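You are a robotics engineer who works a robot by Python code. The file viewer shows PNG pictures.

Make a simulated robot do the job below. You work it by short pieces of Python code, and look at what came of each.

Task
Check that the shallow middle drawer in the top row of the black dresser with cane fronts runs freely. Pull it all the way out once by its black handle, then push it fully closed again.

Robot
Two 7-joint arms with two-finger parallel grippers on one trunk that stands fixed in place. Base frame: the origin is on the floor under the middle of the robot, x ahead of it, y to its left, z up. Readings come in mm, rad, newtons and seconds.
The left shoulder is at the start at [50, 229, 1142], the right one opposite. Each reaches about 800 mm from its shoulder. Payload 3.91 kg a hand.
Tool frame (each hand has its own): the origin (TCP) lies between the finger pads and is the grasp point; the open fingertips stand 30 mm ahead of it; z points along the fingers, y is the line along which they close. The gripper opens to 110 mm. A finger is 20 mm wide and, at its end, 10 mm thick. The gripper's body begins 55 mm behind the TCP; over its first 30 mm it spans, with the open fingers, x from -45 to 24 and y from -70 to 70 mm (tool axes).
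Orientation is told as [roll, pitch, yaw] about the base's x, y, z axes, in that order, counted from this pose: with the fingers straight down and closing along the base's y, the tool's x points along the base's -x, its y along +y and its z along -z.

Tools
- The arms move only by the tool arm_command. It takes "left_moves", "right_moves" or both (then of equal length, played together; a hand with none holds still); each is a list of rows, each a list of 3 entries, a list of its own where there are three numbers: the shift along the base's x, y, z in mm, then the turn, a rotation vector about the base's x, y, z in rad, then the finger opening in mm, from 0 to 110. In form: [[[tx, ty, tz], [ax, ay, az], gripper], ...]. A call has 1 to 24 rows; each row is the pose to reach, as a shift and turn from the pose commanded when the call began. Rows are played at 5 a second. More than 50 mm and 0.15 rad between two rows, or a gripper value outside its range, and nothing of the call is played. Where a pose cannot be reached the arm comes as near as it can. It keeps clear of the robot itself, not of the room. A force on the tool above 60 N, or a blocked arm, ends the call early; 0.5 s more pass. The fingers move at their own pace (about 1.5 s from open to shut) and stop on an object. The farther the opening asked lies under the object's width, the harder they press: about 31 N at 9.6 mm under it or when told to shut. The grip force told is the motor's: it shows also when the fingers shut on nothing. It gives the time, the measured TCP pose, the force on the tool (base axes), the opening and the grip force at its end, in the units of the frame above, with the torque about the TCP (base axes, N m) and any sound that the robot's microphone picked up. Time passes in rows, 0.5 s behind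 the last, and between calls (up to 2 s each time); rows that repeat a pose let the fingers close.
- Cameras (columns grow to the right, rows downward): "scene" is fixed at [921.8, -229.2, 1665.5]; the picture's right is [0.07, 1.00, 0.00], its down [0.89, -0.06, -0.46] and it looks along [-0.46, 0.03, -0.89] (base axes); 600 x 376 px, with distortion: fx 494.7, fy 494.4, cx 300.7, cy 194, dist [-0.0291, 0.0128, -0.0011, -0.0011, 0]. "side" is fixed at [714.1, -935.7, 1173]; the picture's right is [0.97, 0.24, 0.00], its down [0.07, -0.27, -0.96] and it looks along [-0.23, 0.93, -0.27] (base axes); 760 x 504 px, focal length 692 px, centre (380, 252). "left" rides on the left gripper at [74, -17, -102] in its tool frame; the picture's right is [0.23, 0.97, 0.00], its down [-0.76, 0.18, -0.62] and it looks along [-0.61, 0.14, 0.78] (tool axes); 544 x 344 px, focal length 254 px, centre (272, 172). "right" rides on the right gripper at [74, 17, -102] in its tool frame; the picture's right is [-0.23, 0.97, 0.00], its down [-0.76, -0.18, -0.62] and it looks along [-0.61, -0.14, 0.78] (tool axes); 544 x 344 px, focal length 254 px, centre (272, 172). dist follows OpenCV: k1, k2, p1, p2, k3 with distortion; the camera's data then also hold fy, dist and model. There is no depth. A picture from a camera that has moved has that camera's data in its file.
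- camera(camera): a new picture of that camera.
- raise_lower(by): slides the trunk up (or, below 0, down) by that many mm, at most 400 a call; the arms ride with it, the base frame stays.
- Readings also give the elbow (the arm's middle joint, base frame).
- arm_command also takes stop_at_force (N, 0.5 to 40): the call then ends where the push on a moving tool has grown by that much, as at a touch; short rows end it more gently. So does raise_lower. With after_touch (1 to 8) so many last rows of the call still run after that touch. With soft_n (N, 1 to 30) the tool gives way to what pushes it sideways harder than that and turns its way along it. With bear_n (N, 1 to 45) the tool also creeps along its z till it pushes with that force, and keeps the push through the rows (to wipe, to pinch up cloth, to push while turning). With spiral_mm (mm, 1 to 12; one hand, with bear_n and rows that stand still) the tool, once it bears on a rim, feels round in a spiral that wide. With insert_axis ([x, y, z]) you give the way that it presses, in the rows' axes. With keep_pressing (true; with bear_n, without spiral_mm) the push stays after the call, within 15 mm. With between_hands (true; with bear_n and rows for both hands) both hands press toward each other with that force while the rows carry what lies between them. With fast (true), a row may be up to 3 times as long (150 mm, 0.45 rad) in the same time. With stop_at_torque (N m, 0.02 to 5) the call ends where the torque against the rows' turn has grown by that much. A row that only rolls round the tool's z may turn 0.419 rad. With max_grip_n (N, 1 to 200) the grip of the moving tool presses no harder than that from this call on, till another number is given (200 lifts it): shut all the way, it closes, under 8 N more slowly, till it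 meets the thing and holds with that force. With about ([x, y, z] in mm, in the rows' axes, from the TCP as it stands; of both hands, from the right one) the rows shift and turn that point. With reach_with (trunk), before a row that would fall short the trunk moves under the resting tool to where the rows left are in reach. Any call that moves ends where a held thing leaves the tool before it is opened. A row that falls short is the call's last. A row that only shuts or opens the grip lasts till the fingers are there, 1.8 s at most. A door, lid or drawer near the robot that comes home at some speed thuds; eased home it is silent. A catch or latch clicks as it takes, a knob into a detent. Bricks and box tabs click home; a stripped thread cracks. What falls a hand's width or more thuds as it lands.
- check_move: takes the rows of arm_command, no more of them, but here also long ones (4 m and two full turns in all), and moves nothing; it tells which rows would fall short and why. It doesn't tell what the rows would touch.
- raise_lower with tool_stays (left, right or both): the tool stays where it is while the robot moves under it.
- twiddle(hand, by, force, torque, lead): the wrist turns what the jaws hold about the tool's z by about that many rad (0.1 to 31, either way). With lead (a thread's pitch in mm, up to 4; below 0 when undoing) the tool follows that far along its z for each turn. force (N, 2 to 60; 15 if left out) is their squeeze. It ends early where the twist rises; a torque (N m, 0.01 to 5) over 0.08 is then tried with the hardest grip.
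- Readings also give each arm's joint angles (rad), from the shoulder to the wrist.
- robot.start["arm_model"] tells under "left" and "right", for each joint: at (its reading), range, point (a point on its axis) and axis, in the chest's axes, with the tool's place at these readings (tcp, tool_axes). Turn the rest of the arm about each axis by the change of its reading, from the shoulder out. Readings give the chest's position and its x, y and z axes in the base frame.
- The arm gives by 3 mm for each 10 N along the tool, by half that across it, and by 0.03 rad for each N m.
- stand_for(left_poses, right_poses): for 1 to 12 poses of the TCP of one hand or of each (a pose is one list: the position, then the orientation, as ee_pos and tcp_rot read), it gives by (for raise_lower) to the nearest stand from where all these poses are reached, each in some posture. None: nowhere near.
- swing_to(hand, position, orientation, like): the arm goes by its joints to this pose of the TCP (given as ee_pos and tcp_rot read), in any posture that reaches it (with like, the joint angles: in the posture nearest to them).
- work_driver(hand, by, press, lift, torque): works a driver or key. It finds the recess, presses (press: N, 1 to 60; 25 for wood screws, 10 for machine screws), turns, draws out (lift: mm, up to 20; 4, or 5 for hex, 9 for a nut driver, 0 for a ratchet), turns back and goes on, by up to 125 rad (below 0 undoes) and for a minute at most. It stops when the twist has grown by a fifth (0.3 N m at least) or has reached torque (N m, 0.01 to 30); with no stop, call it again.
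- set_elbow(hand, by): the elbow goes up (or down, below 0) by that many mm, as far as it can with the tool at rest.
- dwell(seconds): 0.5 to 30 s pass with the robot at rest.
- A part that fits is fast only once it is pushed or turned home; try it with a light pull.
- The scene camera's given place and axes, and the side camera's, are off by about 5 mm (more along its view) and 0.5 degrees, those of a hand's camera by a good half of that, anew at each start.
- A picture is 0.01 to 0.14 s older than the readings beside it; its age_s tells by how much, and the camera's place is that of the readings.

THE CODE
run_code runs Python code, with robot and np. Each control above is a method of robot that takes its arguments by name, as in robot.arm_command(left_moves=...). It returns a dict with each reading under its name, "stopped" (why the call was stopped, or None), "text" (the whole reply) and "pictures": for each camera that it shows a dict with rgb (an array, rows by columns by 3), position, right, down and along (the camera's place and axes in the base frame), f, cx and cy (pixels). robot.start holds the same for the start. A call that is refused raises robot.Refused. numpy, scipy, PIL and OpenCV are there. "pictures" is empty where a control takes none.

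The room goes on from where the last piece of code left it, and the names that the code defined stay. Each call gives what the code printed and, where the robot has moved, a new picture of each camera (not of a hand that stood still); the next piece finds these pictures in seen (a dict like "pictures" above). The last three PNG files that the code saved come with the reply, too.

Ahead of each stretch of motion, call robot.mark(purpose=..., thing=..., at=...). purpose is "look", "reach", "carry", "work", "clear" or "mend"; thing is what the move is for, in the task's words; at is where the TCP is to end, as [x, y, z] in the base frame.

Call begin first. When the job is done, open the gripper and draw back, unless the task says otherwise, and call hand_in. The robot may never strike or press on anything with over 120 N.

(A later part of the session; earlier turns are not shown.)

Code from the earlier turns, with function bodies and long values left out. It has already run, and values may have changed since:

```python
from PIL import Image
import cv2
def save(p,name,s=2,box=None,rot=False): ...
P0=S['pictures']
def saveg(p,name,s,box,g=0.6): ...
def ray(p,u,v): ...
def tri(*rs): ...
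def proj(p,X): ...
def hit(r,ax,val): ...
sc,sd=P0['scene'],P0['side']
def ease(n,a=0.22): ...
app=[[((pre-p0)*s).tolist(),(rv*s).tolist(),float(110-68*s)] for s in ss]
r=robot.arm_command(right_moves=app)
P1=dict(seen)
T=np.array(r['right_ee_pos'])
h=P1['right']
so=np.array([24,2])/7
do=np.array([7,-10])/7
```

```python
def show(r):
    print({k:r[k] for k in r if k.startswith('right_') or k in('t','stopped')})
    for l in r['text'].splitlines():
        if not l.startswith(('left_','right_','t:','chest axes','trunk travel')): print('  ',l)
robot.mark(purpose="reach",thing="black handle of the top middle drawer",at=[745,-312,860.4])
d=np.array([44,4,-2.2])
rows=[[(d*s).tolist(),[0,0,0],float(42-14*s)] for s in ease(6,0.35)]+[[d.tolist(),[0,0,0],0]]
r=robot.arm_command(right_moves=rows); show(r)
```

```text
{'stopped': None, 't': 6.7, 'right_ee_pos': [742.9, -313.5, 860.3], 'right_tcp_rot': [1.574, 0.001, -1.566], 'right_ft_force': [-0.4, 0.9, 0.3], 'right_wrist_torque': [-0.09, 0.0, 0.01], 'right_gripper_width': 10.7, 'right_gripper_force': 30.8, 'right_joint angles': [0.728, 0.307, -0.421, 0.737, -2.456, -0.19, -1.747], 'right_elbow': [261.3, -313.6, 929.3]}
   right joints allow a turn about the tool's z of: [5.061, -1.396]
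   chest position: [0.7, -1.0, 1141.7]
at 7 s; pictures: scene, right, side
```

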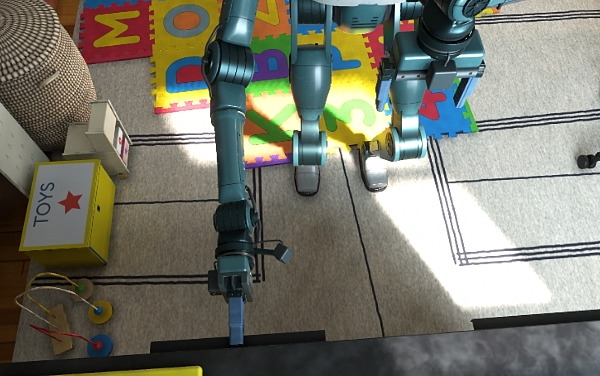

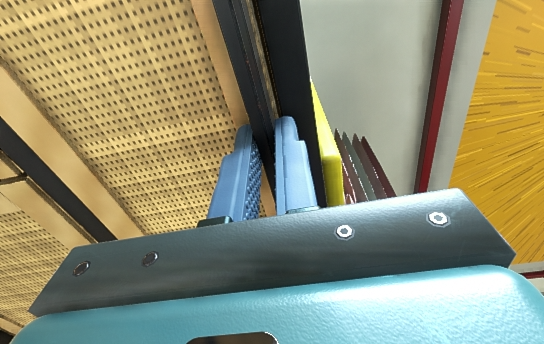

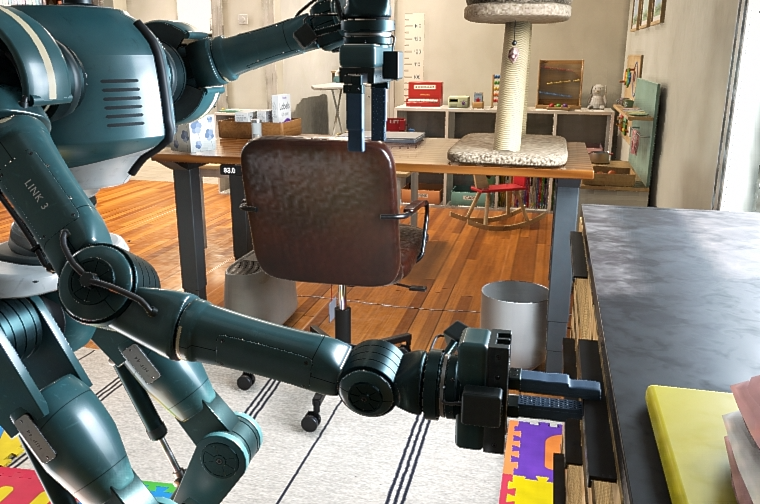

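```python
P2=dict(seen); g0=np.array(r['right_ee_pos'])
robot.mark(purpose="work",thing="top middle drawer: pull all the way out by its black handle",at=[440,-313,860])
rows=[[[-10.0*i,0,0],[0,0,0],0] for i in range(1,21)]
r=robot.arm_command(right_moves=rows,stop_at_force=18); show(r)
```

```text
{'stopped': None, 't': 15.1, 'right_ee_pos': [545.7, -313.5, 860.0], 'right_tcp_rot': [1.574, 0.001, -1.565], 'right_ft_force': [1.5, -1.2, -0.2], 'right_wrist_torque': [-0.02, -0.1, 0.29], 'right_gripper_width': 10.7, 'right_gripper_force': 30.6, 'right_joint angles': [-0.044, 0.176, 0.113, 1.742, -2.403, 0.164, -2.121], 'right_elbow': [55.5, -284.9, 837.0]}
   right joints allow a turn about the tool's z of: [1.047, -1.396]
   chest position: [0.8, -1.1, 1141.4]
at 15 s; pictures: scene, right, side
```

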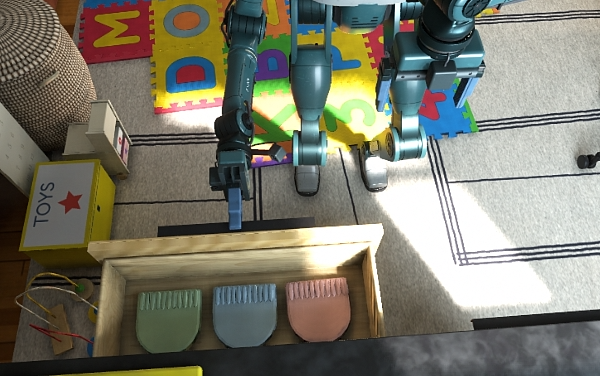

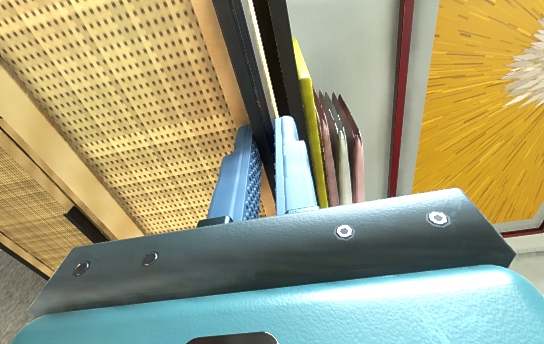

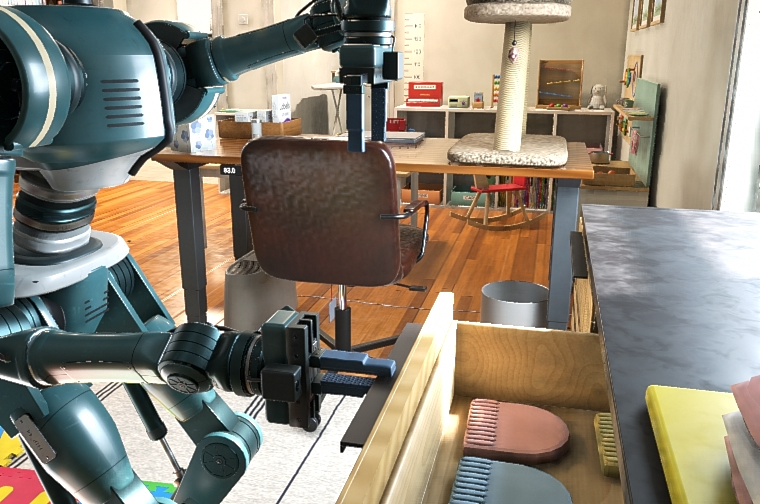

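```python
P3=dict(seen)
rows=[[[-8.0*i,0,0],[0,0,0],0] for i in range(1,25)]
c=robot.check_move(right_moves=rows); print(c['text'])
if 'every row' in c['text']:
    r=robot.arm_command(right_moves=rows,stop_at_force=12); show(r)
```

```text
every row is in reach
{'stopped': "stopped in row 12 (right hand): the force on the tool changed by as much as was asked; the commanded pose now lies on the row's line, as far along as the tool got", 't': 19.4, 'right_ee_pos': [463.7, -312.5, 859.9], 'right_tcp_rot': [1.574, 0.001, -1.566], 'right_ft_force': [4.2, 0.3, 0.5], 'right_wrist_torque': [-0.01, 0.03, -0.1], 'right_gripper_width': 10.7, 'right_gripper_force': 30.5, 'right_joint angles': [-0.318, 0.192, 0.148, 1.977, -2.377, 0.122, -2.103], 'right_elbow': [-28.5, -294.8, 848.5]}
   right joints allow a turn about the tool's z of: [1.047, -1.396]
   chest position: [1.0, -1.1, 1141.5]
   stopped in row 12 (right hand): the force on the tool changed by as much as was asked; the commanded pose now lies on the row's line, as far along as the tool got
at 19 s; pictures: scene, right, side
```

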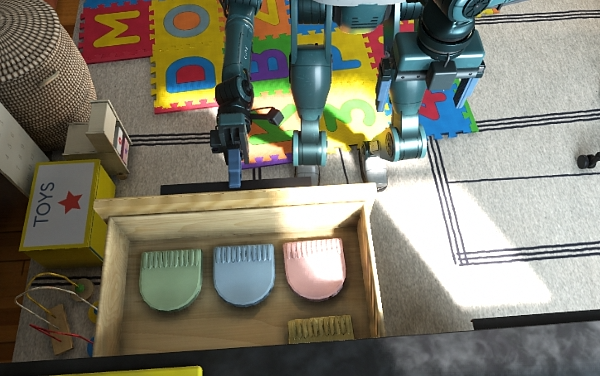

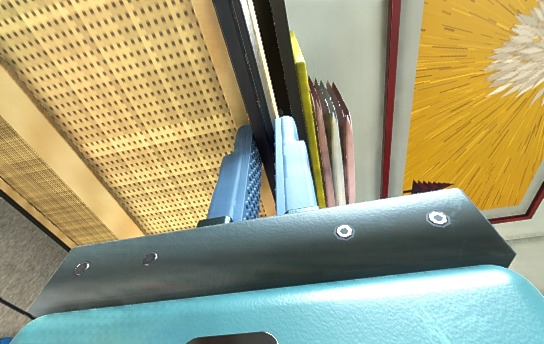

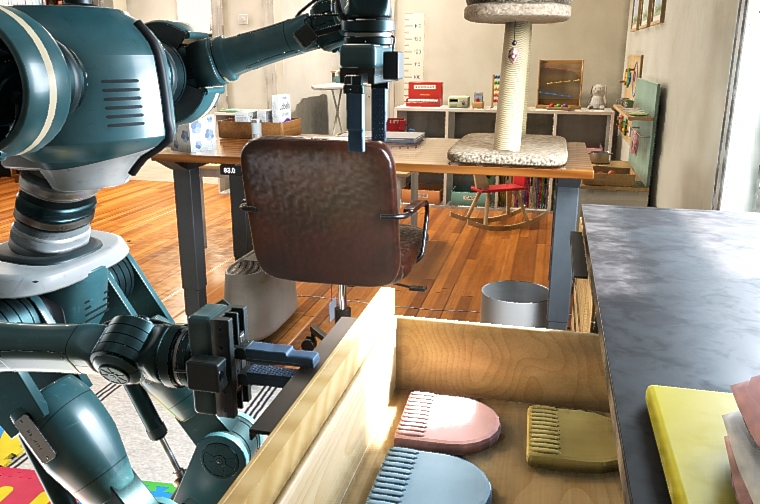

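```python
P4=dict(seen)
print('wall foot',hit(ray(P0['left'],1260/3,550/3),2,0),hit(ray(P0['left'],1630/3,615/3),2,0))
print('handle now',hit(ray(sc,*(np.array([160.5,185])+so)),2,865.5),hit(ray(sc,*(np.array([309.5,176.5])+so)),2,865.5))
a=np.hstack([P['right']['rgb'][60:230,190:340] for P in (P2,P3,P4)])
Image.fromarray((255*(a/255.)**0.6).astype(np.uint8)).resize((1800,680),Image.BICUBIC).save('a.png')
saveg(P4['scene'],'b.png',4,(70,150,420,376),0.8)
```

```text
wall foot [1199.2 1100.2    0. ] [1184.6 2013.3    0. ]
handle now [ 474.7 -448.8  865.5] [ 476.7 -174.2  865.5]
at 19 s; pictures: a.png, b.png
```

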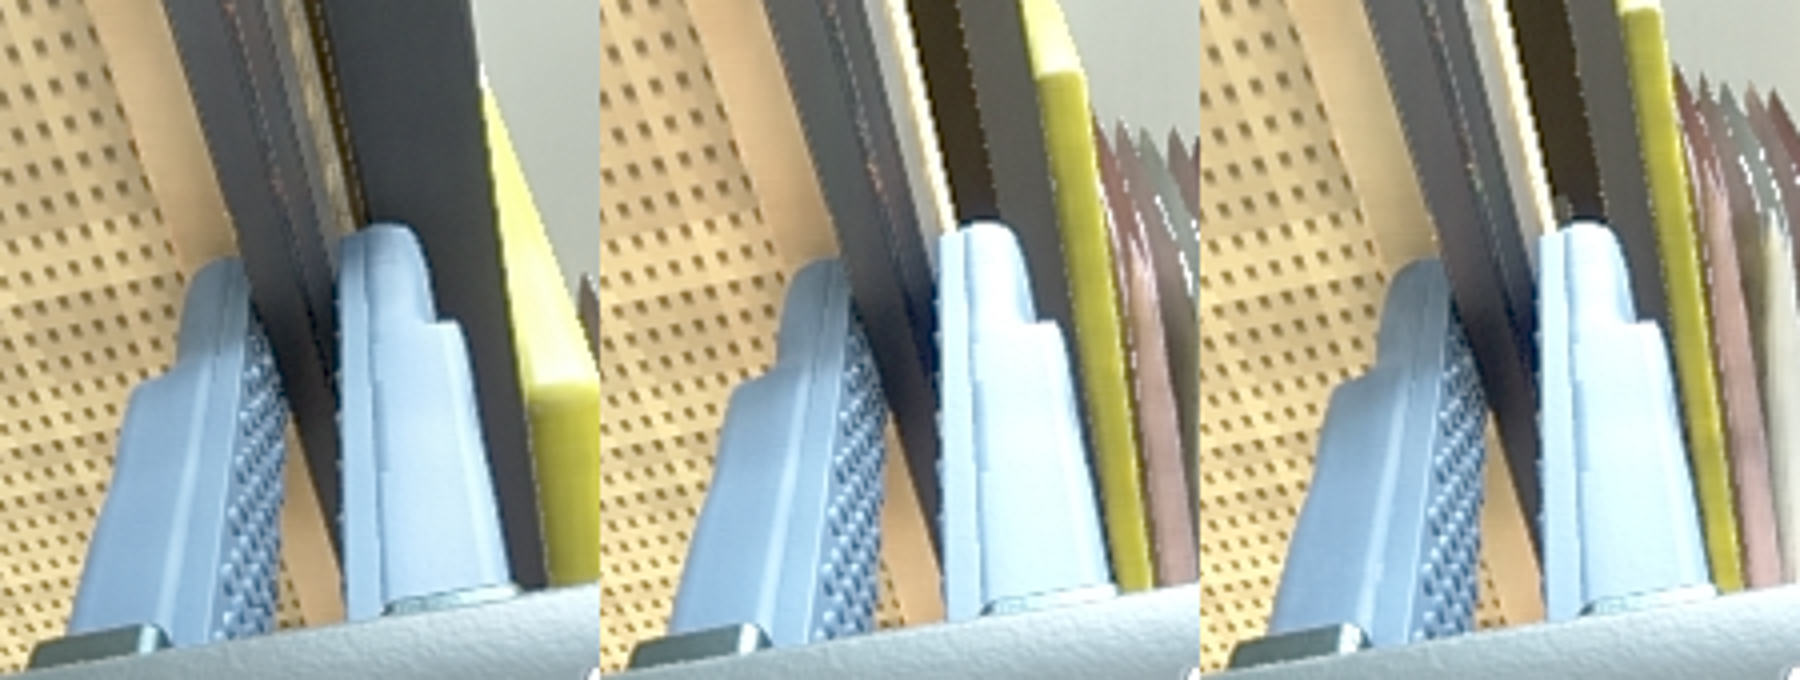

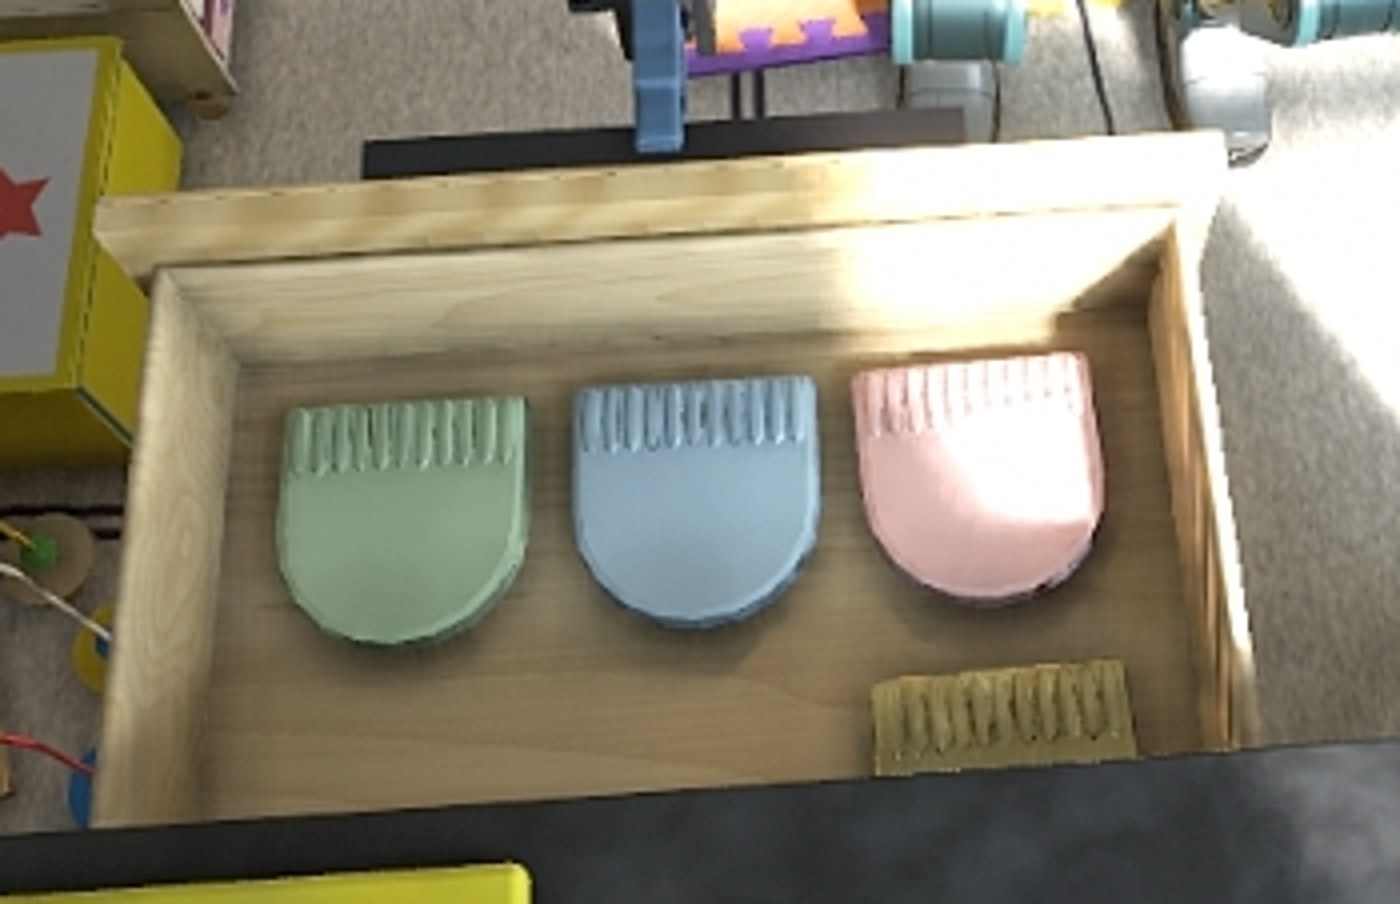

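```python
robot.mark(purpose="work",thing="top middle drawer: pull against its end stop",at=[462,-312.5,860])
rows=[[[-2.0*i,0,0],[0,0,0],0] for i in range(1,9)]
r=robot.arm_command(right_moves=rows,stop_at_force=18); show(r)
```

```text
{'stopped': "stopped in row 5 (right hand): the force on the tool changed by as much as was asked; the commanded pose now lies on the row's line, as far along as the tool got", 't': 20.9, 'right_ee_pos': [463.7, -312.5, 859.9], 'right_tcp_rot': [1.574, 0.001, -1.566], 'right_ft_force': [3.7, -0.5, 0.0], 'right_wrist_torque': [0.0, -0.12, 0.27], 'right_gripper_width': 10.7, 'right_gripper_force': 31.1, 'right_joint angles': [-0.319, 0.192, 0.148, 1.976, -2.377, 0.12, -2.103], 'right_elbow': [-28.5, -294.8, 848.5]}
   right joints allow a turn about the tool's z of: [1.047, -1.396]
   chest position: [1.1, -1.1, 1141.5]
   stopped in row 5 (right hand): the force on the tool changed by as much as was asked; the commanded pose now lies on the row's line, as far along as the tool got
at 21 s; pictures: scene, side
```

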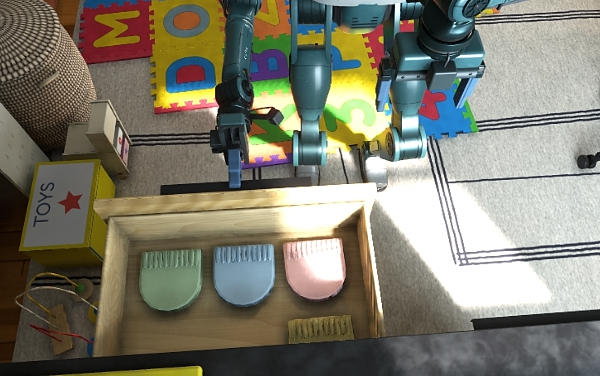

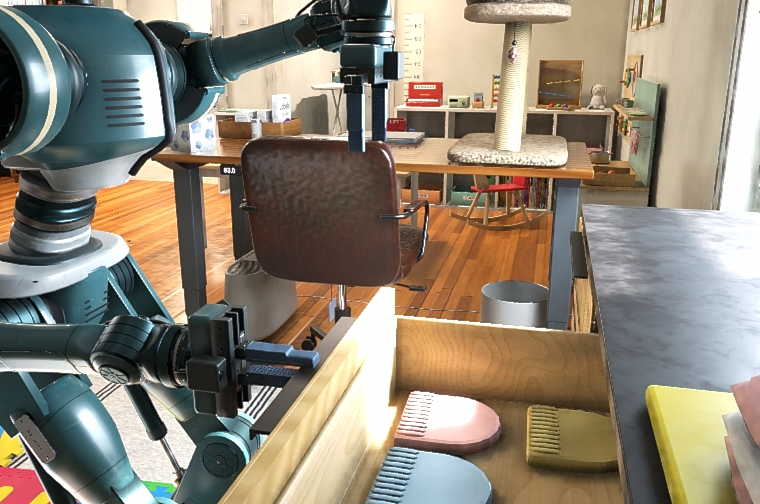

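```python
robot.mark(purpose="work",thing="top middle drawer: push fully closed",at=[743,-313.5,860.3])
d=np.array([264,-0.9,0.3])
r=robot.arm_command(right_moves=[[(d*s).tolist(),[0,0,0],0] for s in ease(20,0.25)]); show(r)
if r['stopped'] is None and np.linalg.norm(r['right_ft_force'])<15:
    rows=[[[2.5*i,0,0],[0,0,0],0] for i in range(1,14)]
    r=robot.arm_command(right_moves=rows,stop_at_force=12); show(r)
```

```text
{'stopped': None, 't': 25.1, 'right_ee_pos': [724.1, -313.9, 860.2], 'right_tcp_rot': [1.574, 0.001, -1.572], 'right_ft_force': [-2.5, 2.6, -0.3], 'right_wrist_torque': [-0.02, -0.15, -0.08], 'right_gripper_width': 10.8, 'right_gripper_force': 30.7, 'right_joint angles': [0.62, 0.314, -0.326, 0.906, -2.271, -0.122, -1.998], 'right_elbow': [236.9, -318.5, 908.2]}
   right joints allow a turn about the tool's z of: [5.236, -1.396]
   chest position: [0.8, -0.9, 1141.5]
{'stopped': "stopped in row 10 (right hand): the force on the tool changed by as much as was asked; the commanded pose now lies on the row's line, as far along as the tool got", 't': 27.7, 'right_ee_pos': [744.1, -313.1, 860.3], 'right_tcp_rot': [1.574, 0.0, -1.568], 'right_ft_force': [-4.9, 1.8, -0.4], 'right_wrist_torque': [0.08, -0.04, 0.18], 'right_gripper_width': 10.7, 'right_gripper_force': 30.8, 'right_joint angles': [0.738, 0.33, -0.489, 0.742, -2.264, -0.202, -1.876], 'right_elbow': [261.1, -322.7, 933.3]}
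   right joints allow a turn about the tool's z of: [5.061, -1.396]
   chest position: [0.5, -0.9, 1141.5]
   heard: thud
   stopped in row 10 (right hand): the force on the tool changed by as much as was asked; the commanded pose now lies on the row's line, as far along as the tool got
at 28 s; pictures: scene, right, side
```

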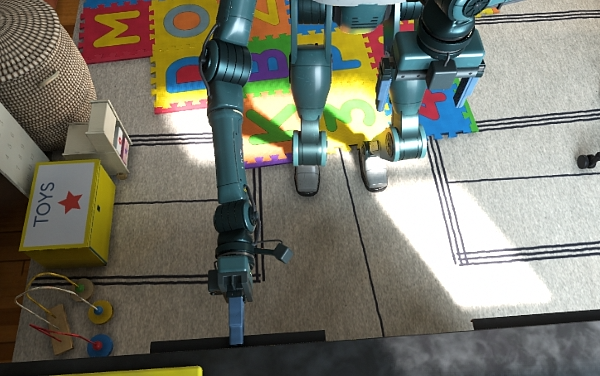

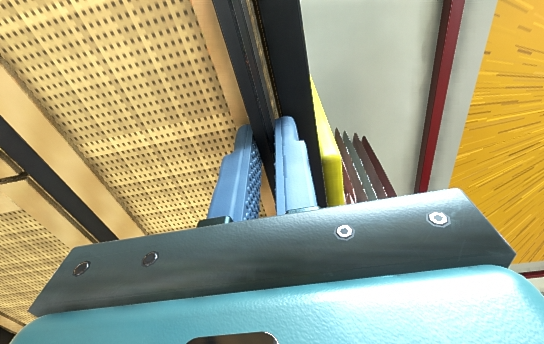

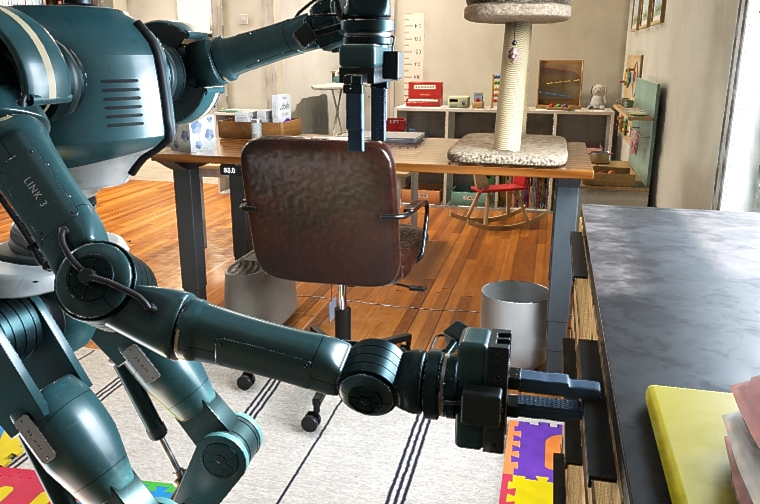

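```python
P5=dict(seen)
def cmp(Ps,cam,box,s,name):
    a=np.hstack([P[cam]['rgb'][box[1]:box[3],box[0]:box[2]] for P in Ps])
    Image.fromarray((255*(a/255.)**0.6).astype(np.uint8)).resize((a.shape[1]*s,a.shape[0]*s),Image.BICUBIC).save(name)
cmp((P2,P5),'side',(550,320,650,504),6,'a.png')
def shift(A,B,cam,box):
    f=lambda P:cv2.cvtColor(P[cam]['rgb'][box[1]:box[3],box[0]:box[2]],cv2.COLOR_RGB2GRAY).astype(np.float32)
    w=np.eye(2,3,dtype=np.float32);c,w=cv2.findTransformECC(f(A),f(B),w,cv2.MOTION_TRANSLATION);return round(c,3),w[:,2]
print(shift(P2,P5,'scene',(290,320,335,337)),shift(P2,P5,'side',(584,468,614,492)))
```

```text
(1.0, array([0.03163663, 0.01635388], dtype=float32)) (1.0, array([-0.00524858, -0.00048186], dtype=float32))
at 28 s; pictures: a.png
```

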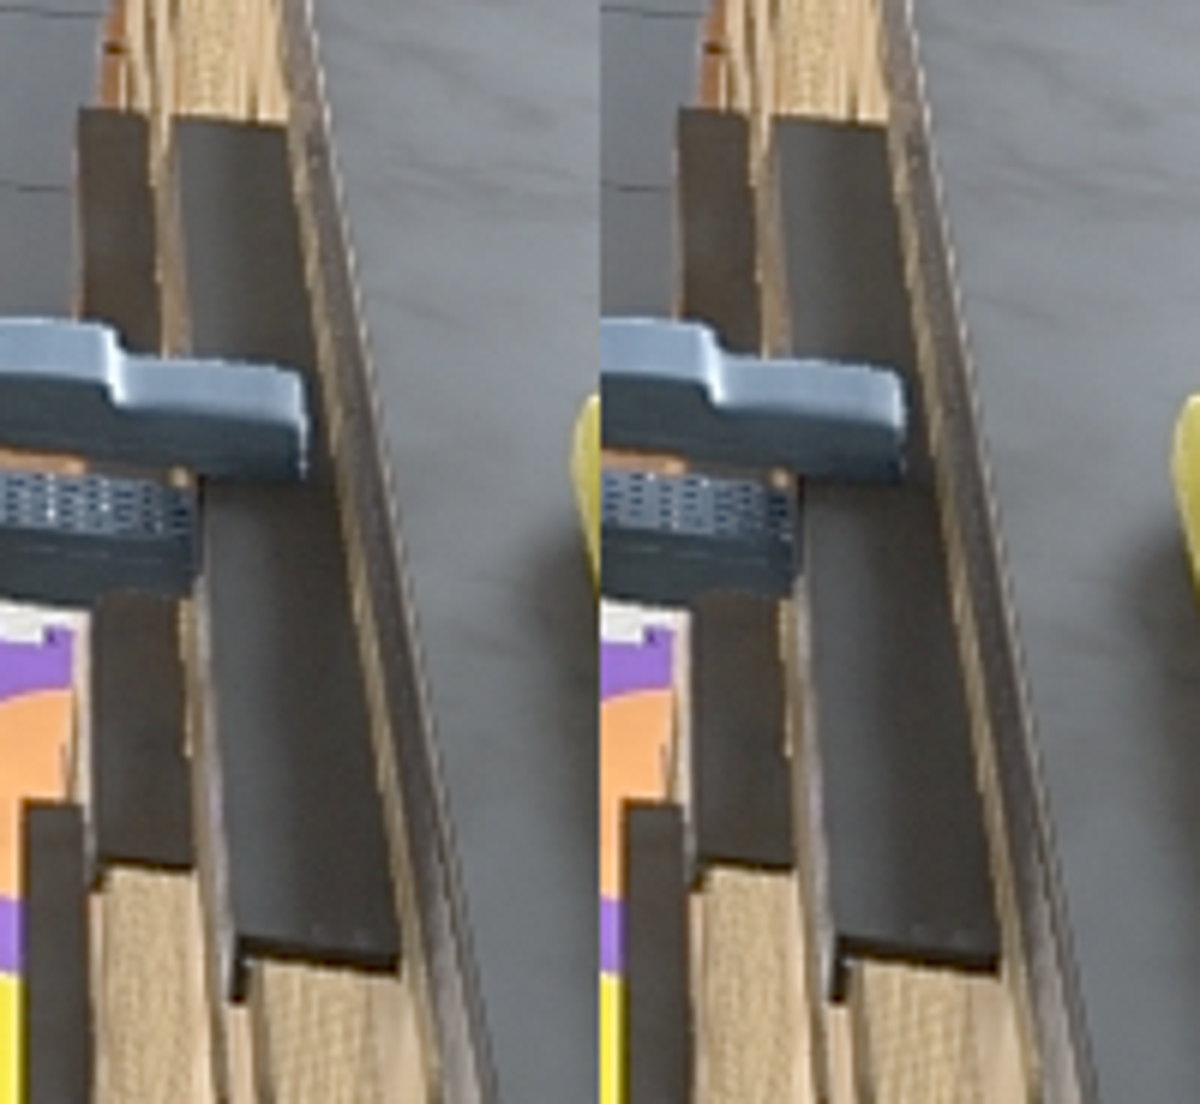

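```python
robot.mark(purpose="clear",thing="black handle of the top middle drawer",at=[614,-313,860])
rows=[[[0,0,0],[0,0,0],40]]+[[[-130*s,0,0],[0,0,0],float(40+40*s)] for s in ease(8,0.35)]
r=robot.arm_command(right_moves=rows); show(r)
```

```text
{'stopped': None, 't': 30.7, 'right_ee_pos': [612.0, -314.3, 863.3], 'right_tcp_rot': [1.569, -0.001, -1.568], 'right_ft_force': [0.1, -0.2, 0.0], 'right_wrist_torque': [0.04, 0.03, 0.02], 'right_gripper_width': 78.4, 'right_gripper_force': 0.1, 'right_joint angles': [0.18, 0.175, 0.075, 1.503, -2.377, 0.155, -2.173], 'right_elbow': [125.2, -285.7, 847.7]}
   right joints allow a turn about the tool's z of: [1.396, -1.396]
   chest position: [0.6, -1.0, 1141.5]
at 31 s; pictures: scene, right, side
```

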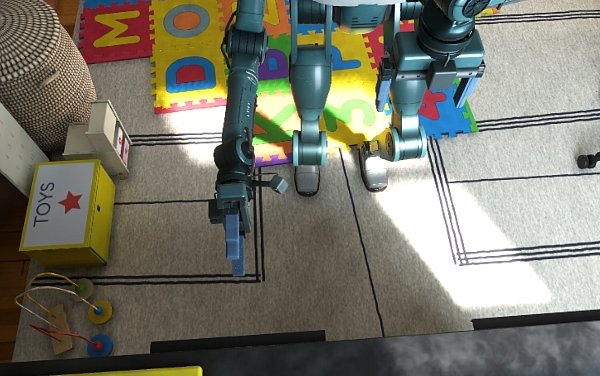

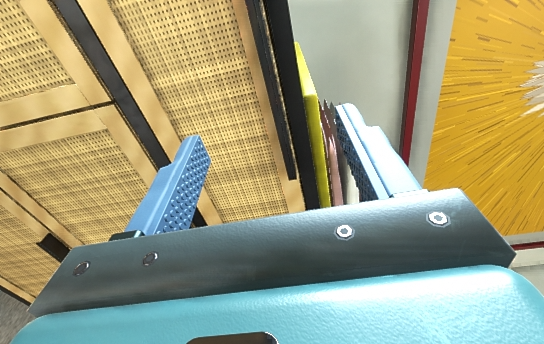

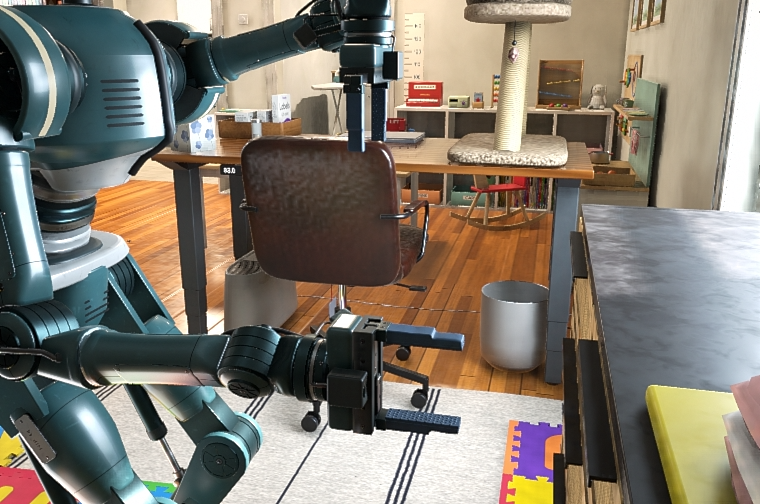

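```python
P6=dict(seen)
print(shift(P0,P6,'scene',(290,320,335,337)),shift(P0,P6,'side',(584,468,614,492)),shift(P0,P6,'side',(635,365,760,504)))
```

```text
(0.997, array([-0.08900544, -0.01674872], dtype=float32)) (0.999, array([0.0855936 , 0.02086776], dtype=float32)) (1.0, array([ 0.00780703, -0.0241989 ], dtype=float32))
at 31 s; pictures: none, as the robot has not moved
```

Request:
hand_in()

```text
Handed in.
```

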